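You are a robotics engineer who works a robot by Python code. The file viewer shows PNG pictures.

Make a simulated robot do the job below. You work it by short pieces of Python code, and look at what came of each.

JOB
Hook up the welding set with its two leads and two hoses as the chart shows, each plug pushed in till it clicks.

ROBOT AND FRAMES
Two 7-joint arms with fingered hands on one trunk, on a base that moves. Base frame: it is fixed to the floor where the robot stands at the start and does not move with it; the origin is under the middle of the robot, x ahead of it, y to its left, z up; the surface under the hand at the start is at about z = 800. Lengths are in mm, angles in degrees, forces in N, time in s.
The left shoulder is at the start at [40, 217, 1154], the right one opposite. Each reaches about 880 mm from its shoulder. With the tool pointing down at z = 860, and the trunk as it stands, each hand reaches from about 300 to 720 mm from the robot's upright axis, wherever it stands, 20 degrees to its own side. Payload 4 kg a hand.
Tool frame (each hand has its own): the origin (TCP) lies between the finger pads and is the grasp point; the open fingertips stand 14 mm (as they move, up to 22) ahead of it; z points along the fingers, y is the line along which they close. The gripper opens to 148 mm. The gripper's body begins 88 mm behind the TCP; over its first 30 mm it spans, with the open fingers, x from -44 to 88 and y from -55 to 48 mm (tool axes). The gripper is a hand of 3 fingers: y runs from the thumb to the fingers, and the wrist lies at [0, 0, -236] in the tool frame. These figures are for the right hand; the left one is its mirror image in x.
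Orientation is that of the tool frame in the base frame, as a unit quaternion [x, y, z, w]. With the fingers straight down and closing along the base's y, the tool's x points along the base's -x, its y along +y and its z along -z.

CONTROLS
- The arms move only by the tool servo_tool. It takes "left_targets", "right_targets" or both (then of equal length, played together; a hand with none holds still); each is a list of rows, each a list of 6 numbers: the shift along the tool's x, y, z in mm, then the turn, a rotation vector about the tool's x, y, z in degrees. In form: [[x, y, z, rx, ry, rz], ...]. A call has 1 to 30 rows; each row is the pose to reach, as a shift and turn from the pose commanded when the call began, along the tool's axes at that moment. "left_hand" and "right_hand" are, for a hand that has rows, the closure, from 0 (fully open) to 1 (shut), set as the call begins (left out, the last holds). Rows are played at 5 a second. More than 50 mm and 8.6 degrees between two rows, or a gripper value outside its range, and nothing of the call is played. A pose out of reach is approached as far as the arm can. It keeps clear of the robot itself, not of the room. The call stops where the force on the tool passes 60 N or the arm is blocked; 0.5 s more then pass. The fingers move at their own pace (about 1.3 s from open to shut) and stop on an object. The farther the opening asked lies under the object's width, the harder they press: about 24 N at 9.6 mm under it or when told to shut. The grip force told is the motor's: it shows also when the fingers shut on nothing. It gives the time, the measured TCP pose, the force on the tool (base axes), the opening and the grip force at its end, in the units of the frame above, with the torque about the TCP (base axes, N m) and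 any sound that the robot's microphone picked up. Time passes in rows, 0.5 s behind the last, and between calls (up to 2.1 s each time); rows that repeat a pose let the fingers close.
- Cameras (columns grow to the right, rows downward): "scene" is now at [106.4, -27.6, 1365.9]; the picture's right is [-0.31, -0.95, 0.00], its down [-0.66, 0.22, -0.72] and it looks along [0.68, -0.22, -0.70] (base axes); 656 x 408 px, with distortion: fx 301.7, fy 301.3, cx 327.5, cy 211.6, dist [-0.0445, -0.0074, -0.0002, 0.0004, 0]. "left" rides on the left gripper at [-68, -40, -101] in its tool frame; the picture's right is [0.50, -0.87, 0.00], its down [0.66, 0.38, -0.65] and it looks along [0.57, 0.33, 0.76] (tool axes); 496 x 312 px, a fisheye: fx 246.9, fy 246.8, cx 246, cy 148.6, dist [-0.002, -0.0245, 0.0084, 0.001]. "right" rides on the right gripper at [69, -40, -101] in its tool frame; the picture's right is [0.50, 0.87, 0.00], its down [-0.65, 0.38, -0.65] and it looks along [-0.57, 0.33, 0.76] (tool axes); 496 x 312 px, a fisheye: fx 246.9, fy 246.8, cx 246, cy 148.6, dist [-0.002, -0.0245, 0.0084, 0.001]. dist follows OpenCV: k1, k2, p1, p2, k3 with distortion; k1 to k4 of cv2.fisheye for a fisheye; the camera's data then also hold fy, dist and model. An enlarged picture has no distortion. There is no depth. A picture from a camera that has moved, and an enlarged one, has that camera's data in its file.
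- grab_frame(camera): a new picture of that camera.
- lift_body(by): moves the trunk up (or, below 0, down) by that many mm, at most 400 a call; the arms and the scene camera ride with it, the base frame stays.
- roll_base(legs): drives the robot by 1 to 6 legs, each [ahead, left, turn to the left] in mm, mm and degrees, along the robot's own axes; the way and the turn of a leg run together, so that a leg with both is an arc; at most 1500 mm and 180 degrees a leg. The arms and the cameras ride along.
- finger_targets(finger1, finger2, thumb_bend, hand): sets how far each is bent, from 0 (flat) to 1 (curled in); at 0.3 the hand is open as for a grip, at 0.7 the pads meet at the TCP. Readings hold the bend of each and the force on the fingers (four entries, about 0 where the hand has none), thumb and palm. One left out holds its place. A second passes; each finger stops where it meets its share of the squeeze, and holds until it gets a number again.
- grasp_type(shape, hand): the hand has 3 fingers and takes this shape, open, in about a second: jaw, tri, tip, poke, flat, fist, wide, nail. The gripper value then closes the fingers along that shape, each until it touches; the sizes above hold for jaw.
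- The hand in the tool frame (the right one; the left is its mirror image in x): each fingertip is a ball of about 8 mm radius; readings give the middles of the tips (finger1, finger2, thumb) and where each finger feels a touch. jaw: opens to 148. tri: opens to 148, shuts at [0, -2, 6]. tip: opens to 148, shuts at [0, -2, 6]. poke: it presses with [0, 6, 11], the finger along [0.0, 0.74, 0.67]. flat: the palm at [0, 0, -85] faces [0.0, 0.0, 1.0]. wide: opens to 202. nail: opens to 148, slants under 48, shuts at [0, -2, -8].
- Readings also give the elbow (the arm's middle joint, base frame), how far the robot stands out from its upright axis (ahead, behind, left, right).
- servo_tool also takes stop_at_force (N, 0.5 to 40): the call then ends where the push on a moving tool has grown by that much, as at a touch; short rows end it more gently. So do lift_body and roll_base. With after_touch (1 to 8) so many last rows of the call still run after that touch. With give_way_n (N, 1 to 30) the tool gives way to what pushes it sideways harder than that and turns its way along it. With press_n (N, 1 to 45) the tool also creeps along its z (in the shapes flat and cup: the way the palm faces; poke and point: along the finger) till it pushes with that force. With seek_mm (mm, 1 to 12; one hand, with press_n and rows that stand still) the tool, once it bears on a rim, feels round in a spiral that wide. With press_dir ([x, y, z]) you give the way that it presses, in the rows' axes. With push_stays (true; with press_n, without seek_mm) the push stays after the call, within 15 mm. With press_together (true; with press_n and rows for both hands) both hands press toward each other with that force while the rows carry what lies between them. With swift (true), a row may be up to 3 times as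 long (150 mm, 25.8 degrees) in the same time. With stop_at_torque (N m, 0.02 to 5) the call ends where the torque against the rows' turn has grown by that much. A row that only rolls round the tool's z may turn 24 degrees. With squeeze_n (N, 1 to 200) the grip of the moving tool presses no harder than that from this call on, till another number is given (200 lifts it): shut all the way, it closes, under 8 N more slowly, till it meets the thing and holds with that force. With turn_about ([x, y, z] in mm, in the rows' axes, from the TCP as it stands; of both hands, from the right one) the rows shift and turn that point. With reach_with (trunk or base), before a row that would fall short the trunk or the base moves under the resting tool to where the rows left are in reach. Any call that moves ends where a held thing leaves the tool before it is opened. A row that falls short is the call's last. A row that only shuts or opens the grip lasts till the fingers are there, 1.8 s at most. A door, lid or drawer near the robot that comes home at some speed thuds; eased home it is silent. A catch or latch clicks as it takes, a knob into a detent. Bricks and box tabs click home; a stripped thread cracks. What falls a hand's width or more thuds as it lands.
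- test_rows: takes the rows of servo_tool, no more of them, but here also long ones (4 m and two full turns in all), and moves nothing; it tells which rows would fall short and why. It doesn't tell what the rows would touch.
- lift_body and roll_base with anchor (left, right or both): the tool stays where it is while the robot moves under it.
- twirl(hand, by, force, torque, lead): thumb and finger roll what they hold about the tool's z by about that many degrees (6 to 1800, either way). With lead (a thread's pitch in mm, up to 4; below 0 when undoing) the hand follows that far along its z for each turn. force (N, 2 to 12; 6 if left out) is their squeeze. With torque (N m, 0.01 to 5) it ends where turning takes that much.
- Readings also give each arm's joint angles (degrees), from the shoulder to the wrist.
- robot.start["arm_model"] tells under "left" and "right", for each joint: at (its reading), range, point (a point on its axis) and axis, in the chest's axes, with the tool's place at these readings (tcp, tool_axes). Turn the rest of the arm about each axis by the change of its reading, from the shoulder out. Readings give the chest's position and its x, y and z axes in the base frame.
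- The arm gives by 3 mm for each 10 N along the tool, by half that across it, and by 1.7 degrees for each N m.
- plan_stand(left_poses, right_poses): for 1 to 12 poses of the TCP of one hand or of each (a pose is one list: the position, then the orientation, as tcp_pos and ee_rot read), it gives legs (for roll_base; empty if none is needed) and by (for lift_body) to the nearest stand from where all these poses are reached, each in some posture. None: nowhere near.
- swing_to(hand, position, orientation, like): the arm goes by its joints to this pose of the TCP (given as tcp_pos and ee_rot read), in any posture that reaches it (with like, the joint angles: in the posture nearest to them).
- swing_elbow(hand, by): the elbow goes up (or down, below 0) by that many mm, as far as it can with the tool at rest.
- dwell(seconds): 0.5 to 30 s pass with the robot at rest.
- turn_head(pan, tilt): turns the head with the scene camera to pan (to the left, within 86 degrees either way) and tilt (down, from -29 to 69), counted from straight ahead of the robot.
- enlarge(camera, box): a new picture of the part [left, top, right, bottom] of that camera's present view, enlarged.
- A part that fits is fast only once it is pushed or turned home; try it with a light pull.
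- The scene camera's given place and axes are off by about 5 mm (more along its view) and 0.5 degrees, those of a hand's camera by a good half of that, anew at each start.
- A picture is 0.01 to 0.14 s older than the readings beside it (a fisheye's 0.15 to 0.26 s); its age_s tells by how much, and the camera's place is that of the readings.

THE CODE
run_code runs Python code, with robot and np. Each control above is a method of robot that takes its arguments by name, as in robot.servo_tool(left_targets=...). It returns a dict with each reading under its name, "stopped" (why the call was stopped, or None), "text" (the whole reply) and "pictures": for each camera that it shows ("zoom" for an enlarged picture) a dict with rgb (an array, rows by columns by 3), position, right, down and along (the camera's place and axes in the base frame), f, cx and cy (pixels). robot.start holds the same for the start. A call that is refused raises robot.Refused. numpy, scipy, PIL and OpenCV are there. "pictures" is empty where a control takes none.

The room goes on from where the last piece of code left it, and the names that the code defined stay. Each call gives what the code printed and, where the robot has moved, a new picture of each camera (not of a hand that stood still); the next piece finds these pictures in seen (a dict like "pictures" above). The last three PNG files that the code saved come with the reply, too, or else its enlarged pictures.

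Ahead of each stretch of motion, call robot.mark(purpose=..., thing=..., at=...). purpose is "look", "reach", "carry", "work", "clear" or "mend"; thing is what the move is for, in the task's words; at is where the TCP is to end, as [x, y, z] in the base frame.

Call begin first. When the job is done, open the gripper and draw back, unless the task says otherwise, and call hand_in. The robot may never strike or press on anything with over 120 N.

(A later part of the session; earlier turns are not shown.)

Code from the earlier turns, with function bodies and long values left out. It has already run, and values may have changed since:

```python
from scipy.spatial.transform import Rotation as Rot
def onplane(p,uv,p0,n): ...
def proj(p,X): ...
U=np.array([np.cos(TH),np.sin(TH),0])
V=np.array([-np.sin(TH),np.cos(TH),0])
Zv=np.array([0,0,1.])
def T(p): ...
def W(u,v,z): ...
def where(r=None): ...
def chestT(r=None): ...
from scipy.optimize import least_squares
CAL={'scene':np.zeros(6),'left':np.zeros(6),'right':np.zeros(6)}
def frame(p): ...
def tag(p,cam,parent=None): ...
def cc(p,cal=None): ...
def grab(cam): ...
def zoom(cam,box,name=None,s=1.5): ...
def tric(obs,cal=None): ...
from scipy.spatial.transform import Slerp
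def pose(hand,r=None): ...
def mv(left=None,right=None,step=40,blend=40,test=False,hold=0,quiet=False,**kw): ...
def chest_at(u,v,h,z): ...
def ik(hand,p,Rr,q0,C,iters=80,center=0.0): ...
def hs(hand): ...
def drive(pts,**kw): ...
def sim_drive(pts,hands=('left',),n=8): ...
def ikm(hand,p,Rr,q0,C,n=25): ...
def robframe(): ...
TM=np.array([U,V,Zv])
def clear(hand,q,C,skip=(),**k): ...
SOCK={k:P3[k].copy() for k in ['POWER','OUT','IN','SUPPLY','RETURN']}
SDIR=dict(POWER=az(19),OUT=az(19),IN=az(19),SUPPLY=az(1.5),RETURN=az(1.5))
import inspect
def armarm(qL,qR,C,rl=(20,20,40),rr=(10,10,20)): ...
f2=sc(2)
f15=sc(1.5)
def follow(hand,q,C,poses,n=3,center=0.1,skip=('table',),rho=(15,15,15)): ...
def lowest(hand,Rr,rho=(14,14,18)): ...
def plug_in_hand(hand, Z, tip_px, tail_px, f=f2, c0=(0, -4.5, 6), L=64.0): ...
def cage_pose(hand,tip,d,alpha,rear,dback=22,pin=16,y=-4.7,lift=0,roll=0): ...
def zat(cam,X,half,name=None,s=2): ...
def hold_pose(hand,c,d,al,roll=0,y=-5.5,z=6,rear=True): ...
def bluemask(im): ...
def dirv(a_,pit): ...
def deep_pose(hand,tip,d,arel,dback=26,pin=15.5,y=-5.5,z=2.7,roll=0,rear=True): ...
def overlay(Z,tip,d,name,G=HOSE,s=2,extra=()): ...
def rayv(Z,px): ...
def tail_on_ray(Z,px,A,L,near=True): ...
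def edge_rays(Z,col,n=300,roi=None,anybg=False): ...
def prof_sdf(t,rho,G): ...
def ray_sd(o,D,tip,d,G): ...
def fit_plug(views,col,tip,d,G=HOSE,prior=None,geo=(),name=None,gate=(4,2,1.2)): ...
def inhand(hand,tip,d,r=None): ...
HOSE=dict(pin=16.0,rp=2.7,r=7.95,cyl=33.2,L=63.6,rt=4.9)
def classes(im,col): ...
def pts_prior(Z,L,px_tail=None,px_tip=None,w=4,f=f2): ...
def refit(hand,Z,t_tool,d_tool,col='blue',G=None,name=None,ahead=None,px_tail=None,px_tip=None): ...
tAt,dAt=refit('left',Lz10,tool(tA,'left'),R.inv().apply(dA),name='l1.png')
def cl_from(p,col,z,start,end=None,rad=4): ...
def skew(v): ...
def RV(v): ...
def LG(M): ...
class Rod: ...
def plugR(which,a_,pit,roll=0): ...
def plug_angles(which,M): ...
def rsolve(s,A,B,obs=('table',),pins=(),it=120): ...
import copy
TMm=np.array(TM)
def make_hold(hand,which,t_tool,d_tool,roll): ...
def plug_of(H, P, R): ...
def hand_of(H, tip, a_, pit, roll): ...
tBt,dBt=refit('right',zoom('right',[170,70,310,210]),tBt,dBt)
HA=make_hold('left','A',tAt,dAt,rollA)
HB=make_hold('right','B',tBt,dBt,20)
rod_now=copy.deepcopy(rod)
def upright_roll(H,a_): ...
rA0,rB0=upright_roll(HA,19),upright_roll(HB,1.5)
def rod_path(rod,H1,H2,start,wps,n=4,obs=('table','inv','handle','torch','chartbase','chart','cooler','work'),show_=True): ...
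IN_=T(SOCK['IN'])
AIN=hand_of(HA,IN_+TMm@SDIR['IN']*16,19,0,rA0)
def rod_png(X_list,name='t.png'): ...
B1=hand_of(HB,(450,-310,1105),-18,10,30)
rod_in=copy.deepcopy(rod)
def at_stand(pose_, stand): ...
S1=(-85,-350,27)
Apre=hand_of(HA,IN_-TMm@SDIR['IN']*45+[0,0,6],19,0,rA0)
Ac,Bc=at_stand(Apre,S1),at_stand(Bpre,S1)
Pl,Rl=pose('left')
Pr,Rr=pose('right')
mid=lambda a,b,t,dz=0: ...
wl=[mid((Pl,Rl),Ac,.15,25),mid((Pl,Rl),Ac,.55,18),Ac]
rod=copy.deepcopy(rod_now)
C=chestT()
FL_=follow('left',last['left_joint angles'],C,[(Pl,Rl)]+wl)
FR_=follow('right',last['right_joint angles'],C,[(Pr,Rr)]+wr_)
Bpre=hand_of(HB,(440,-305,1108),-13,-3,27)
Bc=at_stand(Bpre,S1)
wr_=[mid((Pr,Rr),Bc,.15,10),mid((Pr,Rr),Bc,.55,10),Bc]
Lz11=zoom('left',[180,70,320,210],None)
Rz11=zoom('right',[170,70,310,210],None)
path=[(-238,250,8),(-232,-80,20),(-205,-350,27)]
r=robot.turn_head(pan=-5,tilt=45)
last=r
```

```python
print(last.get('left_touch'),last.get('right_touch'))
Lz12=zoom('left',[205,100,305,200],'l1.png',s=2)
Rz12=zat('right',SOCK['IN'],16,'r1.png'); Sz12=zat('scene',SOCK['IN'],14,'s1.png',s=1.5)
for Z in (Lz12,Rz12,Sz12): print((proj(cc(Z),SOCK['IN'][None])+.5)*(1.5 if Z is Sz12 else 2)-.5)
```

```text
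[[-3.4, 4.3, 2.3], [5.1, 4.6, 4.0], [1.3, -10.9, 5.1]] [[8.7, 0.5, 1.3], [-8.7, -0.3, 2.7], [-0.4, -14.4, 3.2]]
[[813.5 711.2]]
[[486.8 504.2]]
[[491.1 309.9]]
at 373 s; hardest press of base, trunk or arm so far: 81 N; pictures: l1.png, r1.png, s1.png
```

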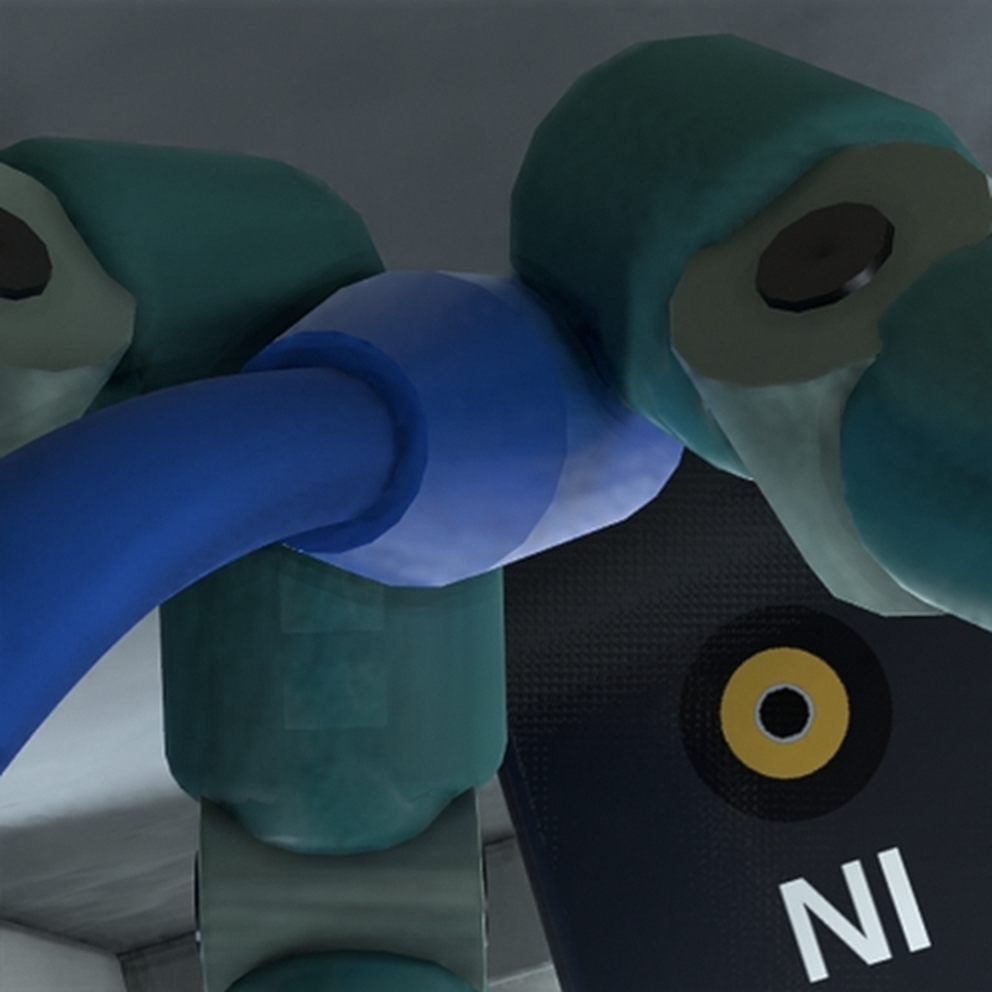

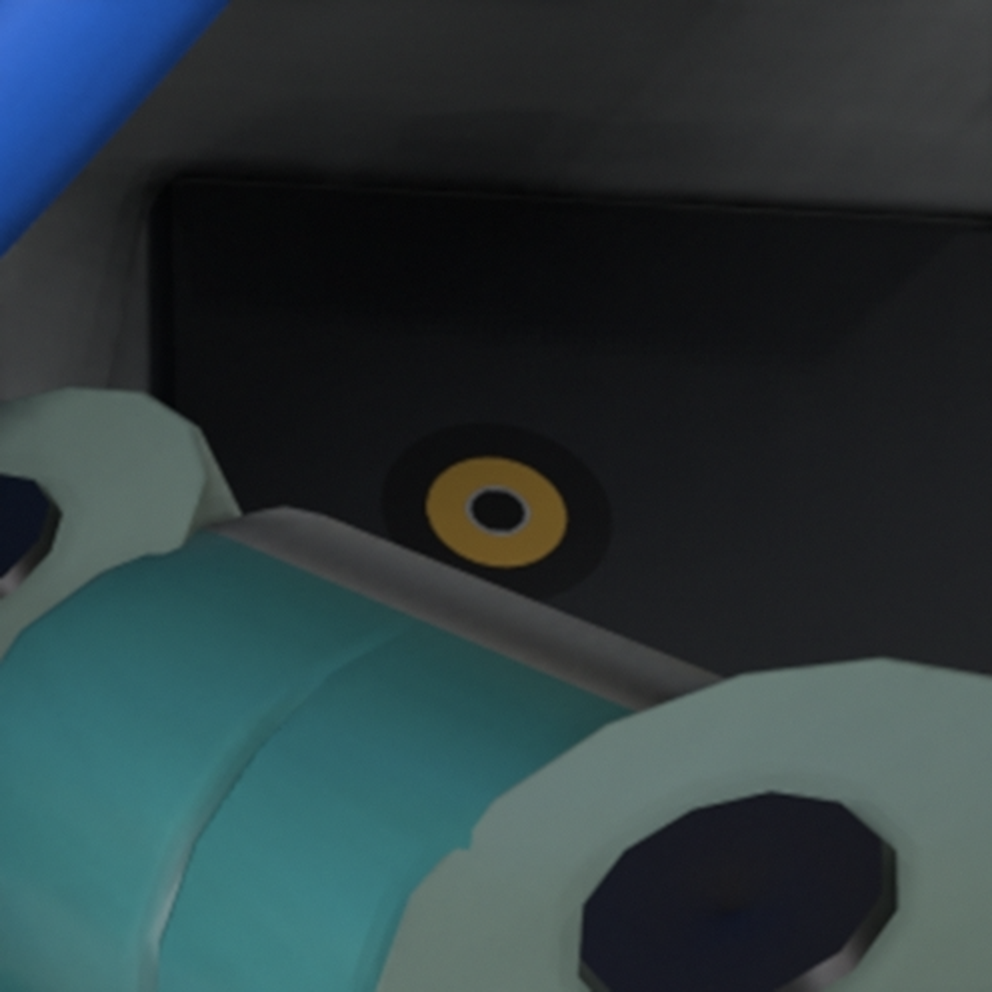

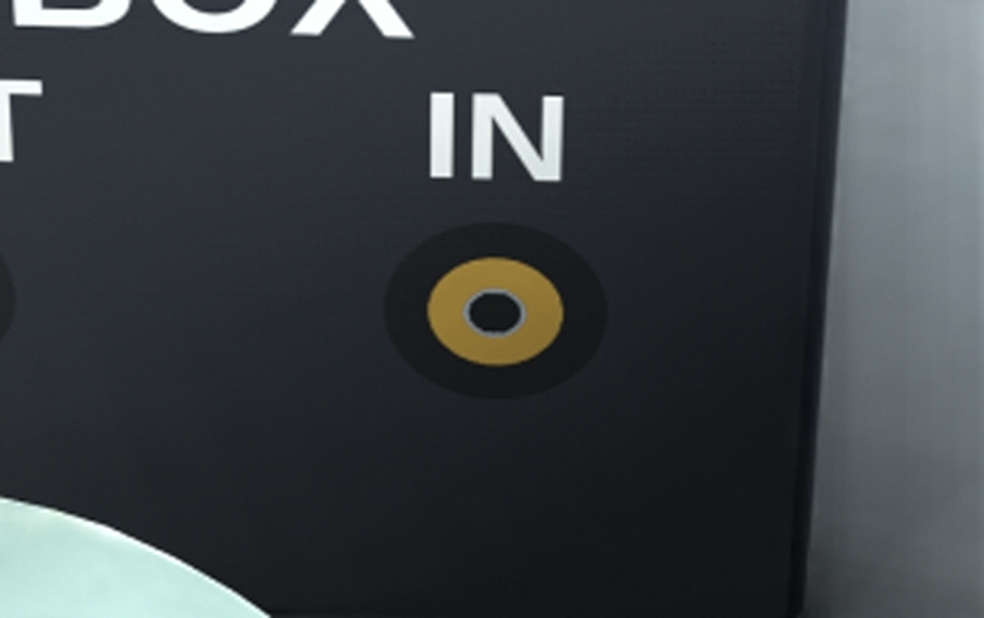

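```python
def ring_fit(hand,Z,rings,t_tool,d_tool,G=HOSE,sil=(),ahead=None,wa=1.0,name=None,f=f2,r=None):
    P,R=pose(hand,r); t_tool=np.array(t_tool,float); d_tool=np.array(d_tool)/np.linalg.norm(d_tool)
    c=t_tool-d_tool*(t_tool[0]/d_tool[0]); ah=ahead or np.linalg.norm(t_tool-c); cw=P+R.apply(c); A0=P+R.apply(t_tool); d0=R.apply(d_tool)
    e1=np.cross(d0,Zv); e1/=np.linalg.norm(e1); e2=np.cross(d0,e1)
    sec={'tip':(0.4,G['rp']+.1),'face':(G['pin'],G['r']),'cone':(G['pin']+G['cyl'],G['r']),'tail':(G['L'],G['rt'])}
    RY={k:[rayv(Z,f(*p_)) for p_ in v_] for k,v_ in rings.items()}; SY=[rayv(Z,f(*p_)) for p_ in sil]
    def un(x): d=d0+e1*x[3]/50+e2*x[4]/50; return A0+x[:3],d/np.linalg.norm(d)
    def res_(x):
        A,d=un(x); out=[wa*((A-cw)@d-ah)]
        for k,L_ in RY.items():
            c_=A-d*sec[k][0]
            for o,r_ in L_: out.append(np.linalg.norm(o+r_*((c_-o)@d)/(r_@d)-c_)-sec[k][1])
        for o,r_ in SY: n_=np.cross(r_,d); out.append(abs((A-o)@n_)/np.linalg.norm(n_)-G['r'])
        return np.array(out)
    s=least_squares(res_,np.zeros(5)); A,d=un(s.x); print('ring fit rms %.2f'%np.sqrt(np.mean(s.fun**2)),'tip',T(A),'az %.1f pitch %.1f'%(np.degrees(np.arctan2(d@V,d@U)),np.degrees(np.arcsin(d[2]))))
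    if name: overlay(Z,A,d,name,G)
    return inhand(hand,A,d,r)
rg={'tail':[(317,331),(370,343),(410,380),(427,430),(415,490),(380,533),(330,552),(295,546),(245,368),(280,340)],'cone':[(425,270),(500,293),(548,350),(567,425),(555,495),(510,556),(430,586)],'face':[(684,452),(660,495),(625,520)]}
for wa in (0.01,1):
    t1,d1=ring_fit('left',Lz12,rg,tAt,dAt,sil=[(513,275),(560,545)],wa=wa,name='l1.png')
X,e=tric([(Lz12,f2(784,712)),(Rz12,f2(497,511)),(Sz12,f15(495,312))]); print(T(X),e)
X,e=tric([(Rz12,f2(497,511)),(Sz12,f15(495,312))]); print(T(X),e)
for Z,px in ((Lz12,f2(784,712)),(Rz12,f2(497,511)),(Sz12,f15(495,312))): print(T(onplane(cc(Z),px,SOCK['IN'],SDIR['IN'])))
print('ring dia',np.linalg.norm(onplane(cc(Lz12),f2(784,647),SOCK['IN'],SDIR['IN'])-onplane(cc(Lz12),f2(784,779),SOCK['IN'],SDIR['IN'])),CAL)
```

```text
ring fit rms 0.06 tip [ 324.6 -121.3  860.4] az 17.7 pitch -13.5
  in hand: tip [28.1 -1.1 28.5] a_rel 50.1 yaw 4.1 axis at x=0 [ 0.  -3.1 -5.2] tip ahead 44.0
ring fit rms 0.09 tip [ 325.8 -121.   860.1] az 18.0 pitch -13.4
  in hand: tip [29.  -1.  29.6] a_rel 50.0 yaw 3.7 axis at x=0 [ 0.  -2.8 -5.1] tip ahead 45.2
[489.4 -95.2 863.5] [2.9, 2.4, 0.5]
[484.9 -96.4 868.4] [0.6, 0.6]
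[492.2 -97.3 861.5]
[490.5 -92.4 863.7]
[491.1 -94.1 862.4]
ring dia 18.170433350054186 {'scene': array([ 1.3,  1.5,  0.5,  0.3, -0.5, -0.4]), 'left': array([ 2.1, -0.8, -0.1,  0.4, -1. ,  0.1]), 'right': array([ 1.3,  2.4, -3.7, -0.3,  0.7,  0.5])}
at 373 s; hardest press of base, trunk or arm so far: 81 N; pictures: l1.png
```

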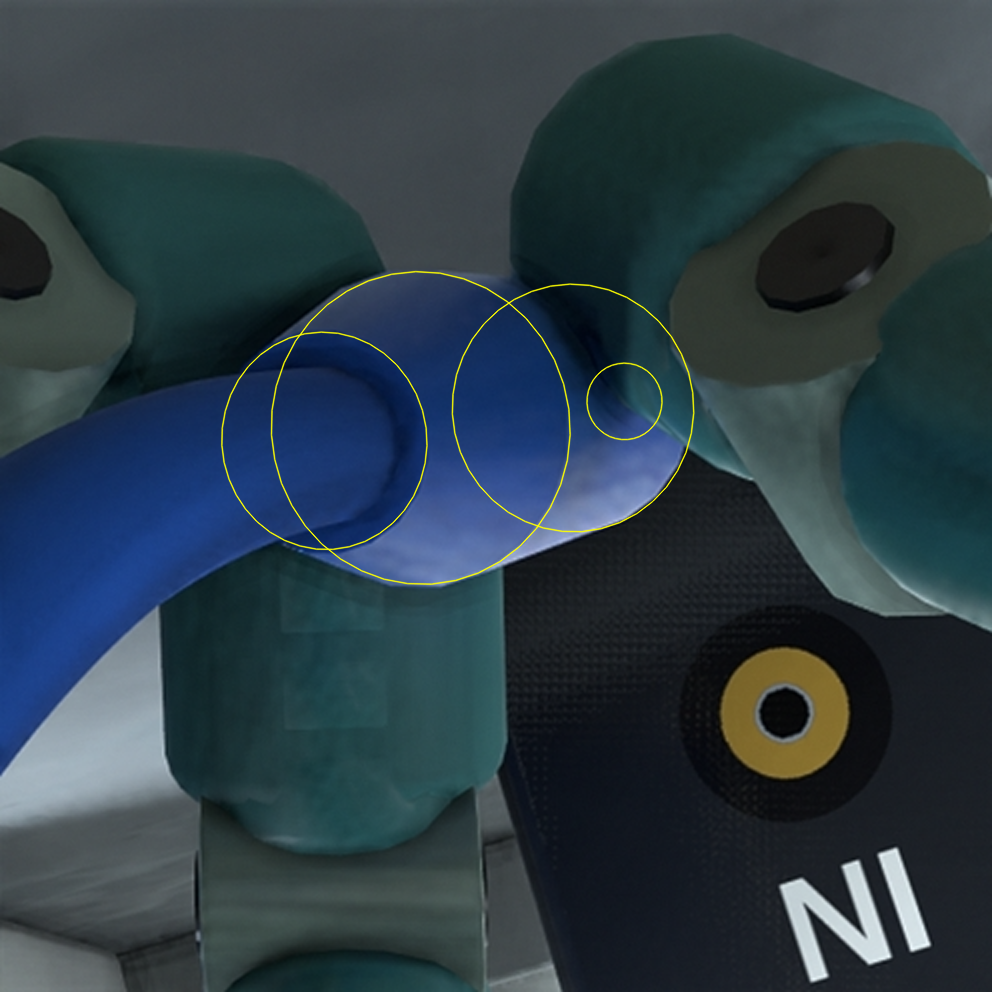

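```python
tAt,dAt=ring_fit('left',Lz12,rg,t1,d1,sil=[(513,275),(560,545)],wa=0.01)
def rehold(H,t_tool,d_tool):
    d_old=H['M'][:,0]*(-1 if H['which']=='A' else 1); ax=np.cross(d_old,d_tool); H=dict(H); H['M']=RV(ax/np.linalg.norm(ax)*np.arcsin(np.linalg.norm(ax)))@H['M']; H['tip']=np.array(t_tool); return H
HA=rehold(HA,tAt,dAt); rA0=upright_roll(HA,19); print(rA0)
rod=copy.deepcopy(rod_in); cur=(pose('left'),pose('right'))
rod_path(rod,HA,HB,(AIN,B1),[cur],n=8,obs=('table',)); rod_now=copy.deepcopy(rod)
Ain0=hand_of(HA,IN_-TMm@SDIR['IN']*3,19,0,rA0)
C=chest_at(*S1,1153); qA,m=ikm('left',*Ain0,last['left_joint angles'],C); print(qA,m)
for Bp in [((440,-305,1108),-13,-3,27),((440,-330,1072),-13,3,27),((360,-330,1072),-13,3,27),((300,-330,1072),-13,3,27),((520,-330,1072),-13,3,27),((360,-345,1072),-30,3,27),((360,-335,1072),0,8,10),((600,-330,1030),-15,0,25),((680,-335,950),-15,-8,22),((700,-342,870),0,0,20)]:
    rod=copy.deepcopy(rod_now); b=hand_of(HB,*Bp); print(Bp,end=' ')
    if Bp[0][0]<590: X=rod_path(rod,HA,HB,cur,[(Ain0,b)],n=5,obs=('table','inv'))
    else:
        b1_=hand_of(HB,(600,-310,1100),-20,0,27); rod_path(rod,HA,HB,cur,[(Ain0,b1_)],n=6,obs=('table','inv'),show_=False); X=rod_path(rod,HA,HB,(Ain0,b1_),[(Ain0,b)],n=6,obs=('table','inv'))
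    qB,e=ik('right',*b,last['right_joint angles'],C,center=.1); print('      ',qB.round(),round(e),armarm(qA,qB,C,rl=(10,10,18)),clear('right',qB,C,rho=(10,10,18))[0])
```

```text
ring fit rms 0.06 tip [ 324.6 -121.3  860.4] az 17.7 pitch -13.5
  in hand: tip [28.1 -1.1 28.5] a_rel 50.1 yaw 4.1 axis at x=0 [ 0.  -3.1 -5.2] tip ahead 44.0
1
{'A': ([1.0, -26.0, 20.0], 0.1), 'B': ([-8.0, -67.0, 14.0], 0.7)} max [33. 69.] umin [  44. -228.  976.] zmin 860 []
[  64.5   13.3  -85.   103.2   48.5 -102.5   26.3] 36
((440, -305, 1108), -13, -3, 27) {'A': ([1.0, -39.0, 21.0], 0.2), 'B': ([-8.0, -82.0, 12.0], 0.8)} max [45. 84.] umin [ 198. -206.  944.] zmin 863 []
       [ 110.   35.  -80.  118. -136.  135.  159.] 0 (122, 'fore', 'finger') (47, 'inv', 'finger')
((440, -330, 1072), -13, 3, 27) {'A': ([1.0, -30.0, 22.0], 0.2), 'B': ([-8.0, -44.0, -20.0], 0.4)} max [38. 72.] umin [ 192. -207.  925.] zmin 863 ['inv']
       [ 108.   38.  -84.  129. -143.  134.  165.] 0 (107, 'fore', 'finger') (5, 'inv', 'finger')
((360, -330, 1072), -13, 3, 27) {'A': ([3.0, -23.0, 14.0], 0.4), 'B': ([-8.0, -73.0, -28.0], 0.6)} max [30. 81.] umin [ 172. -200.  906.] zmin 863 ['inv']
       [ 105.   29.  -74.  140. -147.  152.  171.] 4 (92, 'fore', 'finger') (5, 'inv', 'finger')
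((300, -330, 1072), -13, 3, 27) {'A': ([4.0, -20.0, 12.0], 0.5), 'B': ([-8.0, -103.0, -18.0], 0.8)} max [ 28. 105.] umin [ 162. -189.  888.] zmin 863 ['inv']
       [ 103.   18.  -67.  143. -150.  163.  171.] 40 (85, 'fore', 'finger') (11, 'inv', 'finger')
((520, -330, 1072), -13, 3, 27) {'A': ([-1.0, -41.0, 34.0], 0.2), 'B': ([-9.0, -27.0, -18.0], 0.4)} max [53. 66.] umin [ 229. -242.  964.] zmin 862 ['inv']
       [ 107.   42.  -88.  115. -144.  125.  154.] 0 (154, 'fore', 'finger') (5, 'inv', 'finger')
((360, -345, 1072), -30, 3, 27) {'A': ([3.0, -22.0, 11.0], 0.2), 'B': ([-6.0, -75.0, 3.0], 0.7)} max [30. 76.] umin [ 174. -170.  896.] zmin 863 ['inv']
       [ 105.   27.  -77.  134. -155.  163.  171.] 27 (82, 'fore', 'finger') (5, 'inv', 'finger')
((360, -335, 1072), 0, 8, 10) {'A': ([1.0, -41.0, 23.0], 0.8), 'B': ([-11.0, 18.0, -62.0], 1.0)} max [47. 76.] umin [ 169. -196.  949.] zmin 863 ['inv']
       [ 114.   25.  -89.  139. -137.  144.  165.] 0 (101, 'fore', 'finger') (-3, 'inv', 'finger')
((600, -330, 1030), -15, 0, 25) {'A': ([-3.0, -38.0, 39.0], 0.5), 'B': ([-6.0, -76.0, -87.0], 2.8)} max [ 70. 115.] umin [ 277. -253.  972.] zmin 862 ['inv']
       [ 101.   40.  -90.   97. -144.  116.  145.] 0 (181, 'finger', 'finger') (-3, 'inv', 'finger')
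((680, -335, 950), -15, -8, 22) {'A': ([-7.0, -39.0, 45.0], 0.8), 'B': ([-12.0, -19.0, -19.0], 0.9)} max [70. 48.] umin [ 339. -219.  974.] zmin 862 ['inv']
       [  92.   34.  -89.   68. -137.  106.  129.] 0 (204, 'finger', 'finger') (-10, 'inv', 'cam')
((700, -342, 870), 0, 0, 20) {'A': ([-6.0, -18.0, 47.0], 1.0), 'B': ([-20.0, 11.0, -84.0], 1.0)} max [66. 87.] umin [ 354. -199.  920.] zmin 862 ['inv']
       [  83.   39.  -90.   75. -142.   88.  127.] 0 (209, 'finger', 'finger') (2, 'inv', 'fore')
at 373 s; hardest press of base, trunk or arm so far: 81 N; pictures: none, as the robot has not moved
```

```python
robot.mark(purpose='carry',thing='blue hose to TORCH BOX IN',at=list(Ain0[0]))
drive([(-85,-350,27)]); print(where()); hs('left'); hs('right'); print(last.get('left_touch'))
Lz13=zoom('left',[210,100,310,200],'l1.png',s=2)
P,R=pose('left'); tipw=P+R.apply(tAt); print(T(tipw))
Rz13=zat('right',(tipw+SOCK['IN'])/2,25,'r1.png'); Sz13=zat('scene',(tipw+SOCK['IN'])/2,22,'s1.png',s=1.5)
```

```text
t 374.9 stopped: None | base [ -80. -346.] 27.3 | L [ 413.2 -117.9  865.9] F [-0.4  0.2  0. ] | R [ 400.8 -283.2 1112.2] F [-0.2 -0.3 -0.6]
(array([ -80.1, -345.9]), 27.3)
   left w 14.0 F 11.6 bend [0.71, 0.7, 0.66] ff [5.9, 10.3, 0.1, 0.0, 11.8, 0.0] tips [[-6.5, 5.9, 3.3], [6.8, 8.6, 3.2], [0.1, -16.4, 5.8]] force [-0.4  0.2  0. ] tq [0.02, 0.04, 0.0]
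   right w 20.2 F 16.1 bend [0.69, 0.7, 0.63] ff [8.3, 10.4, 0.1, 0.0, 17.1, 0.1] tips [[10.2, 4.3, 4.5], [-9.6, 5.0, 3.2], [-0.6, -18.7, 5.2]] force [-0.2 -0.3 -0.6] tq [-0.03, -0.07, -0.01]
[[-3.1, 4.0, 1.6], [5.2, 4.6, 4.0], [2.1, -11.4, 4.4]]
[ 449.8 -102.9  859.7]
at 375 s; hardest press of base, trunk or arm so far: 81 N; pictures: scene, right, left, l1.png, r1.png, s1.png
```

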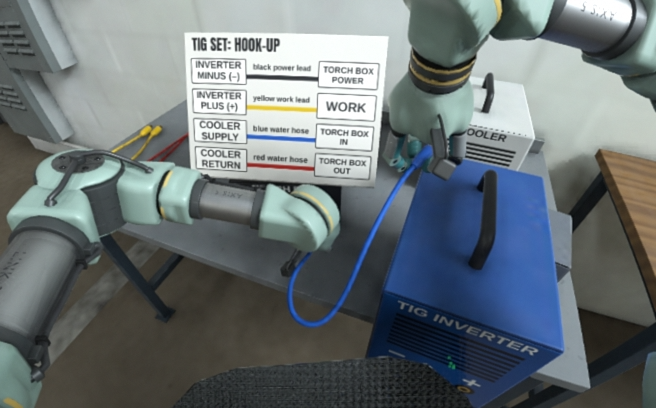

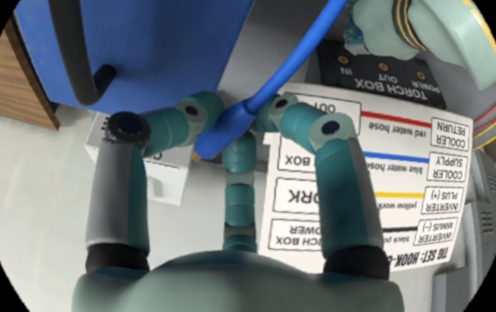

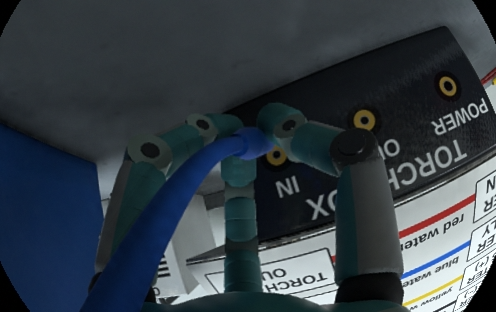

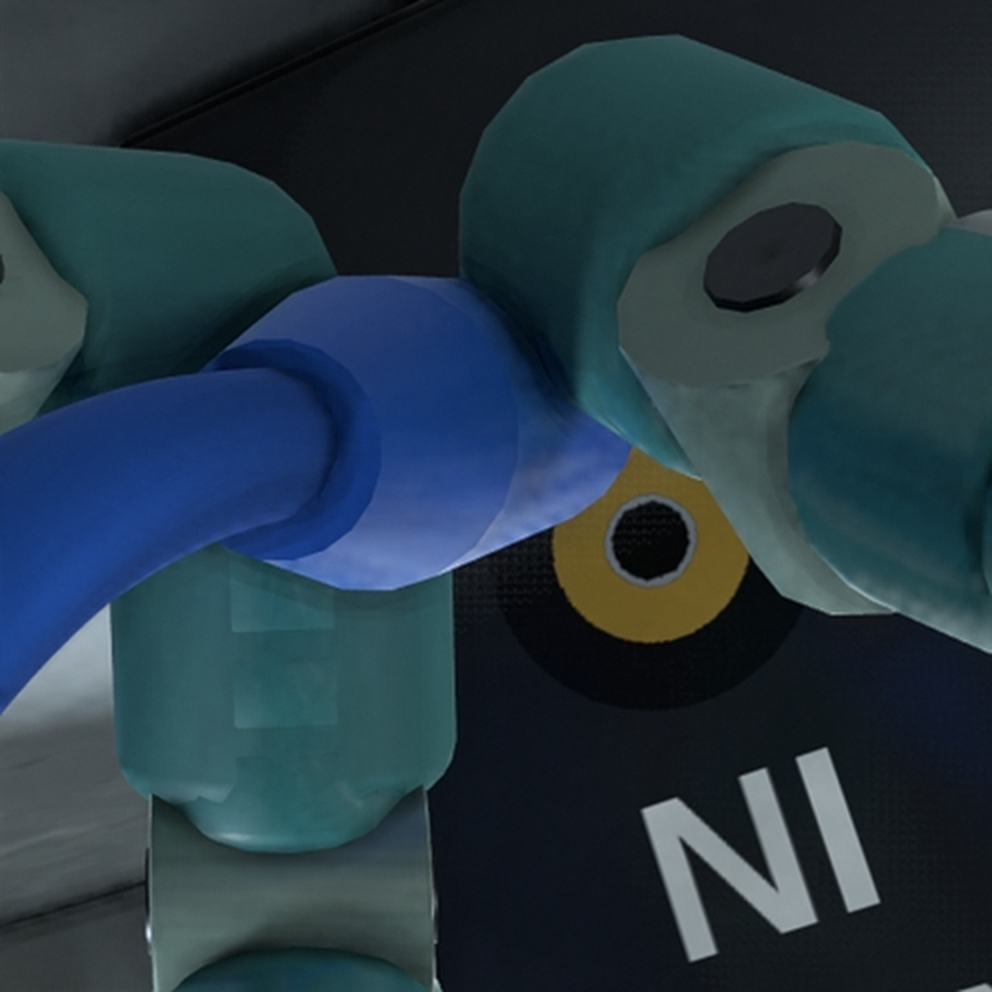

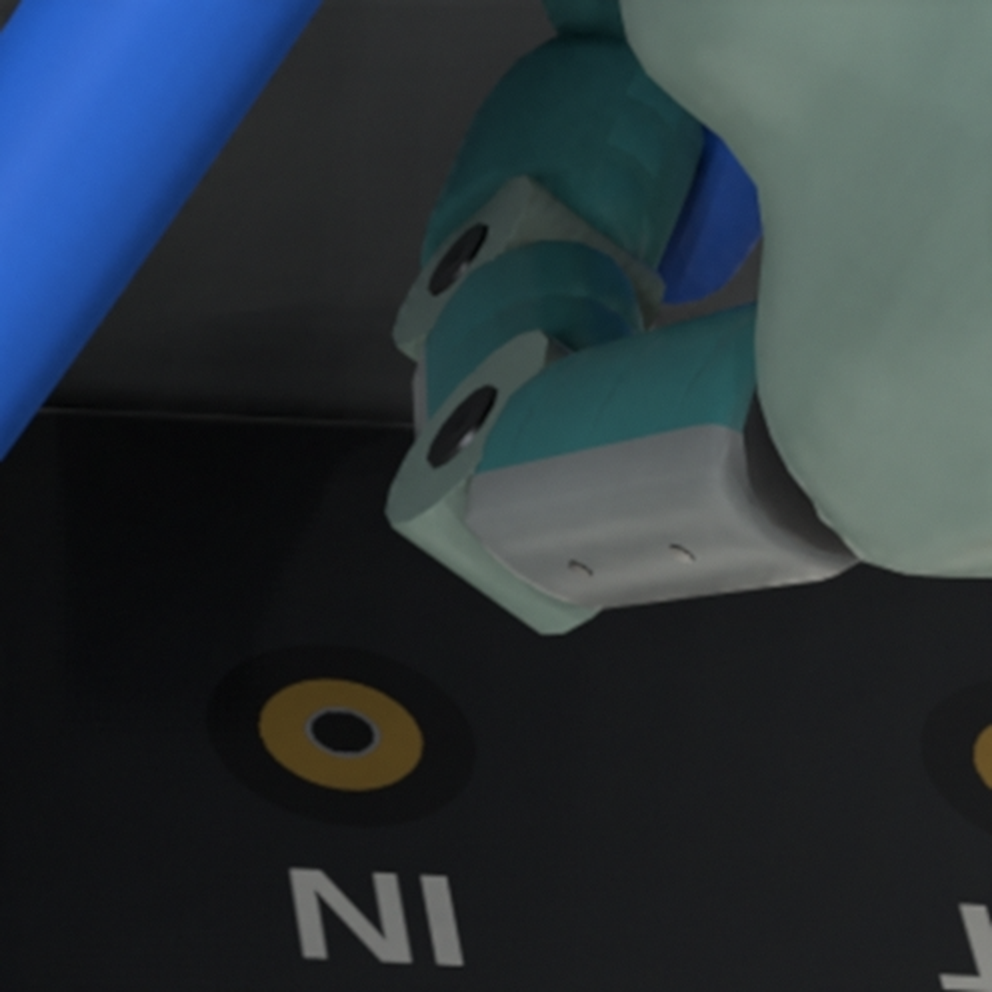

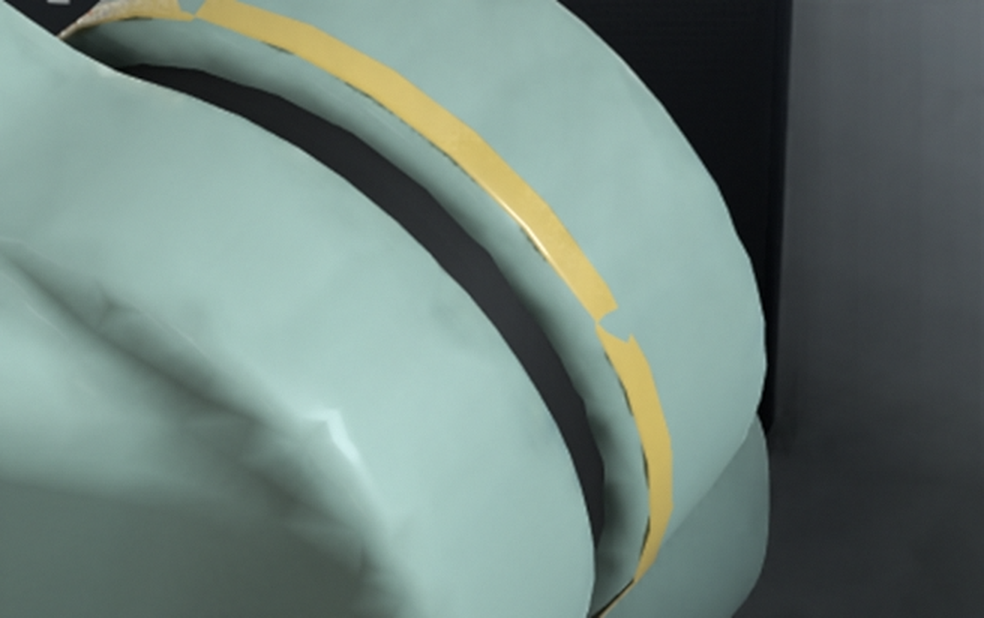

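```python
rg={'tail':[(270,339),(322,350),(364,388),(381,436),(372,490),(338,538),(285,560),(240,552),(215,358)],'cone':[(365,276),(440,292),(495,345),(519,425),(508,495),(470,555),(385,590)],'face':[(632,450),(606,496),(570,520)]}
t1,d1=ring_fit('left',Lz13,rg,tAt,dAt,sil=[(458,278),(510,546)],wa=0.01,name='l1.png')
def sock_from(Z,px,name,f=f2,edge=(),dia=18.0):
    c=cc(Z); n_=SDIR[name]; X=onplane(c,f(*px),SOCK[name],n_)
    if edge:
        rr=np.mean([np.linalg.norm(onplane(c,f(*e),SOCK[name],n_)-X) for e in edge]); o=np.array(c['position']); X2=o+(X-o)*(dia/2)/rr; print('socket on known plane',T(X),'ring dia %.2f'%(2*rr),'by ring size',T(X2))
    else: print('socket',T(X))
    return X
Xs=sock_from(Lz13,(651,541),'IN',edge=[(553,540),(650,643),(748,550),(580,612),(722,610)])
sock_from(Rz13,(342,733),'IN',edge=[(259,722),(423,744),(330,678),(354,791)])
print(tric([(Lz13,f2(651,541)),(Lz12,f2(784,712))])[0]@TM.T, tric([(Lz13,f2(651,541)),(Rz13,f2(342,733))]))
```

```text
ring fit rms 0.06 tip [ 448.8 -104.3  858.4] az 17.6 pitch -14.1
  in hand: tip [26.1 -0.3 28.7] a_rel 50.7 yaw 4.4 axis at x=0 [ 0.  -2.3 -3.3] tip ahead 41.4
socket on known plane [492.  -96.9 860.4] ring dia 17.74 by ring size [495.  -96.6 859.7]
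socket on known plane [491.3 -94.7 865.5] ring dia 18.17 by ring size [489.5 -96.7 868.4]
[478.6 -98.7 863.3] (array([ 441.5, -238.7,  861.6]), [2.4, 2.4])
at 375 s; hardest press of base, trunk or arm so far: 81 N; pictures: l1.png
```

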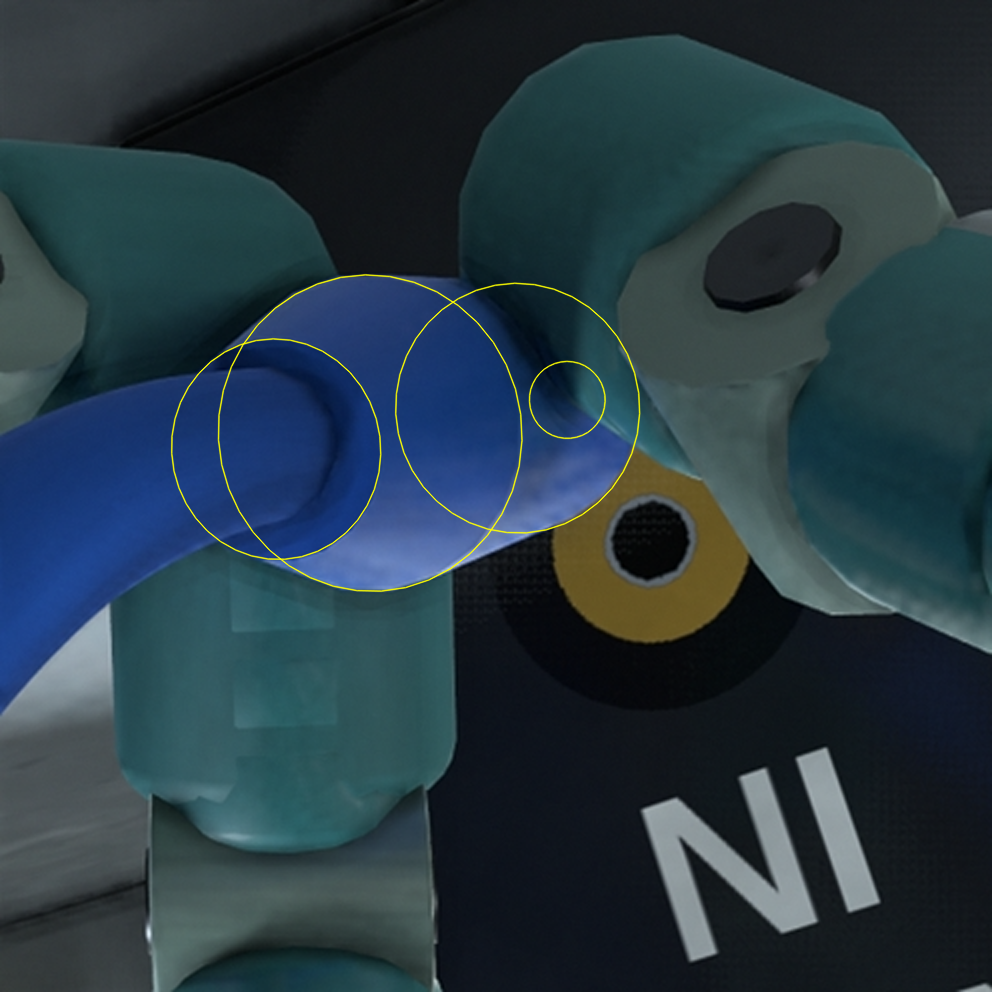

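```python
tAt,dAt=t1,d1; P,R=pose('left'); tipw=P+R.apply(tAt); n_=SDIR['IN']
delta=Xs-n_*9-tipw; print(T(delta))
robot.mark(purpose='work',thing='blue hose plug into TORCH BOX IN',at=list(P+delta+n_*25))
r=mv(left=[(P+delta,R)],quiet=True,step=10,hold=1); hs('left')
Lz14=zoom('left',[210,100,310,200],'l1.png',s=2)
P,R=pose('left'); overlay(Lz14,P+R.apply(tAt),R.apply(dAt),'l2.png')
Rz14=zat('right',SOCK['IN'],25,'r1.png')
```

```text
[34.8  4.4  1.9]
left at [ 445.4 -113.7  867.5] err [-2.5 -0.2 -0.3] deg 0.0 elbow [ 157.4   68.7 1120.7] q [85.6, 11.5, -102.4, 100.2, 71.6, -89.4, 29.9]
   left w 14.0 F 11.2 bend [0.71, 0.7, 0.66] ff [6.1, 11.6, 0.0, 0.0, 12.2, 0.0] tips [[-6.6, 5.8, 2.2], [6.8, 8.6, 3.2], [0.1, -16.4, 5.8]] force [-0.6  0.   0. ] tq [0.01, -0.01, 0.03]
at 376 s; hardest press of base, trunk or arm so far: 81 N; pictures: scene, left, l1.png, l2.png, r1.png
```

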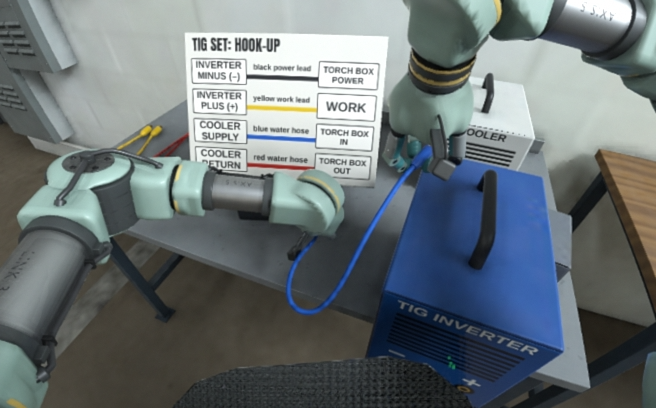

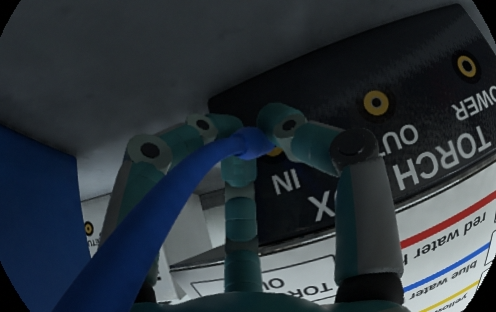

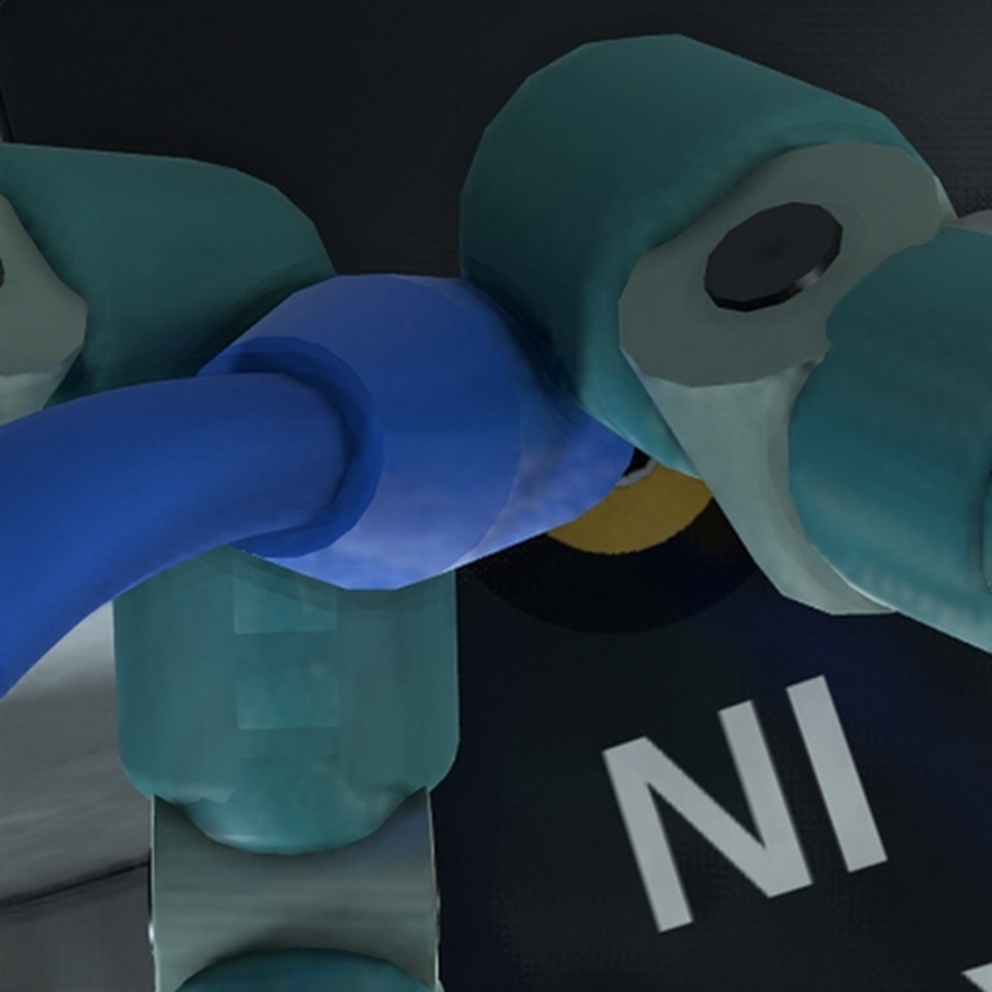

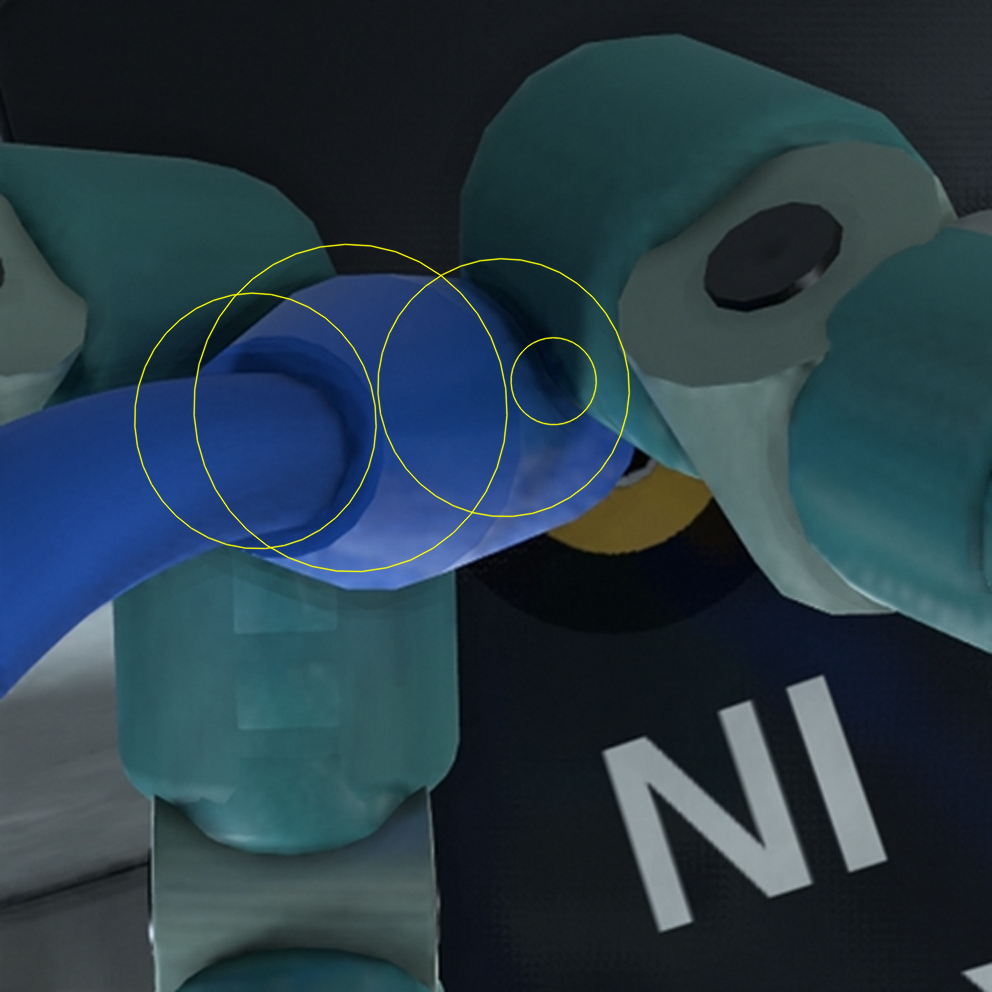

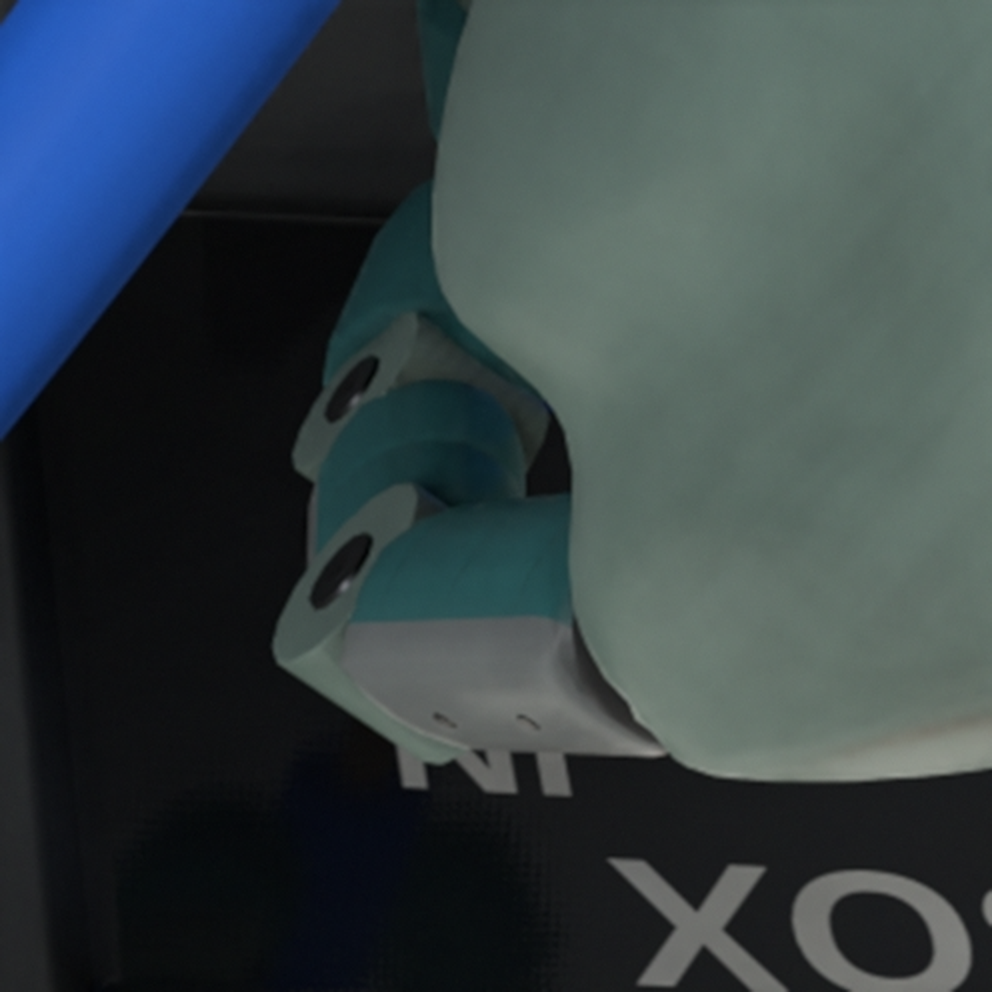

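```python
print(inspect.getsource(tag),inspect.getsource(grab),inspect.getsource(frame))
MNT={}
for h in ('left','right'):
    g=robot.start['pictures'][h]; Pq,Rq_=pose(h,robot.start); MNT[h]=(Rq_.inv().apply(np.array(g['position'])-Pq),Rq_.as_matrix().T@frame(g)); print(h,MNT[h][0],MNT[h][1].round(3).tolist())
def picpose(Z):
    h=Z['cam']; Rm=Z['B']@MNT[h][1].T; Rr=Rot.from_matrix(Rm); return {h+'_tcp_pos':np.array(Z['position'])-Rr.apply(MNT[h][0]),h+'_ee_rot':Rr.as_quat()}
print(T(picpose(Lz14)['left_tcp_pos']),T(pose('left')[0]),T(picpose(Lz13)['left_tcp_pos']))
def sock_fit(Z,name,arcs,f=f2,X0=None,free=False):
    X0=SOCK[name] if X0 is None else X0; n_=SDIR[name]; e1=np.cross(Zv,n_); RY=[(dia,rayv(Z,f(*p_))) for dia,L_ in arcs.items() for p_ in L_]
    def res_(x):
        c_=X0+e1*x[0]+Zv*x[1]+n_*x[2]; return [np.linalg.norm(o+r_*((c_-o)@n_)/(r_@n_)-c_)-dia/2 for dia,(o,r_) in RY]+[x[2]*(0.01 if free else 1)]
    s=least_squares(res_,np.zeros(3)); c_=X0+e1*s.x[0]+Zv*s.x[1]+n_*s.x[2]; print('socket',T(c_),'rms %.2f'%np.sqrt(np.mean(s.fun**2))); return c_
c=cc(Lz13); print('dark ring dia',[2*np.linalg.norm(onplane(c,f2(*e),SOCK['IN'],n_)-Xs)*18/17.74 for e in ((650,711),(520,650),(770,660))],'grey',[2*np.linalg.norm(onplane(c,f2(*e),SOCK['IN'],n_)-Xs)*18/17.74 for e in ((605,541),(697,541),(651,588))])
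rg={'tail':[(268,337),(322,349),(366,387),(383,434),(373,489),(338,536),(285,558),(243,550),(213,357)],'cone':[(367,275),(442,291),(497,344),(521,424),(510,494),(472,554),(387,590)],'face':[(633,450),(608,496),(572,520)]}
rp_=picpose(Lz14); t1,d1=ring_fit('left',Lz14,rg,tAt,dAt,sil=[(460,278),(512,545)],wa=0.3,ahead=42.5,r=rp_,name='l1.png')
Xs2=sock_fit(Lz14,'IN',{18:[(546,534),(580,550),(620,554),(670,537),(700,510),(711,490)],8.4:[(622,487),(645,474),(655,460)]})
P,R=pose('left',rp_); tipw=P+R.apply(t1); dd=Xs2-tipw; print('ahead %.1f left %.1f up %.1f'%(dd@n_,dd@np.cross(Zv,n_),dd[2]))
```

```text
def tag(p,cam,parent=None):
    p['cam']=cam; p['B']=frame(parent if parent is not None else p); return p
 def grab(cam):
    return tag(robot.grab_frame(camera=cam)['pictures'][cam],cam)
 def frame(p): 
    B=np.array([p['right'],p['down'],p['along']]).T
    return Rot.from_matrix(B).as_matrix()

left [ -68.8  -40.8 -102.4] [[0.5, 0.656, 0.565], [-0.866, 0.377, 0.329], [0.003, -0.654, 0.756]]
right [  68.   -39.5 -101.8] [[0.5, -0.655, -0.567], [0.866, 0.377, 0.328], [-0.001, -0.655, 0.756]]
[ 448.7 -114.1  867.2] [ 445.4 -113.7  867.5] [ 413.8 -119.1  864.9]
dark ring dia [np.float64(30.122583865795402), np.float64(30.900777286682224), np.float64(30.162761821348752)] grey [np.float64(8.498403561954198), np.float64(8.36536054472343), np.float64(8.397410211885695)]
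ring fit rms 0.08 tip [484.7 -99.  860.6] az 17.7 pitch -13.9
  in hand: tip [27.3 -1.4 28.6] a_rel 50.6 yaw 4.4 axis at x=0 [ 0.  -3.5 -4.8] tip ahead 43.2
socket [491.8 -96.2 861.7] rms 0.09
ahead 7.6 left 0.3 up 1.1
at 376 s; hardest press of base, trunk or arm so far: 81 N; pictures: l1.png
```

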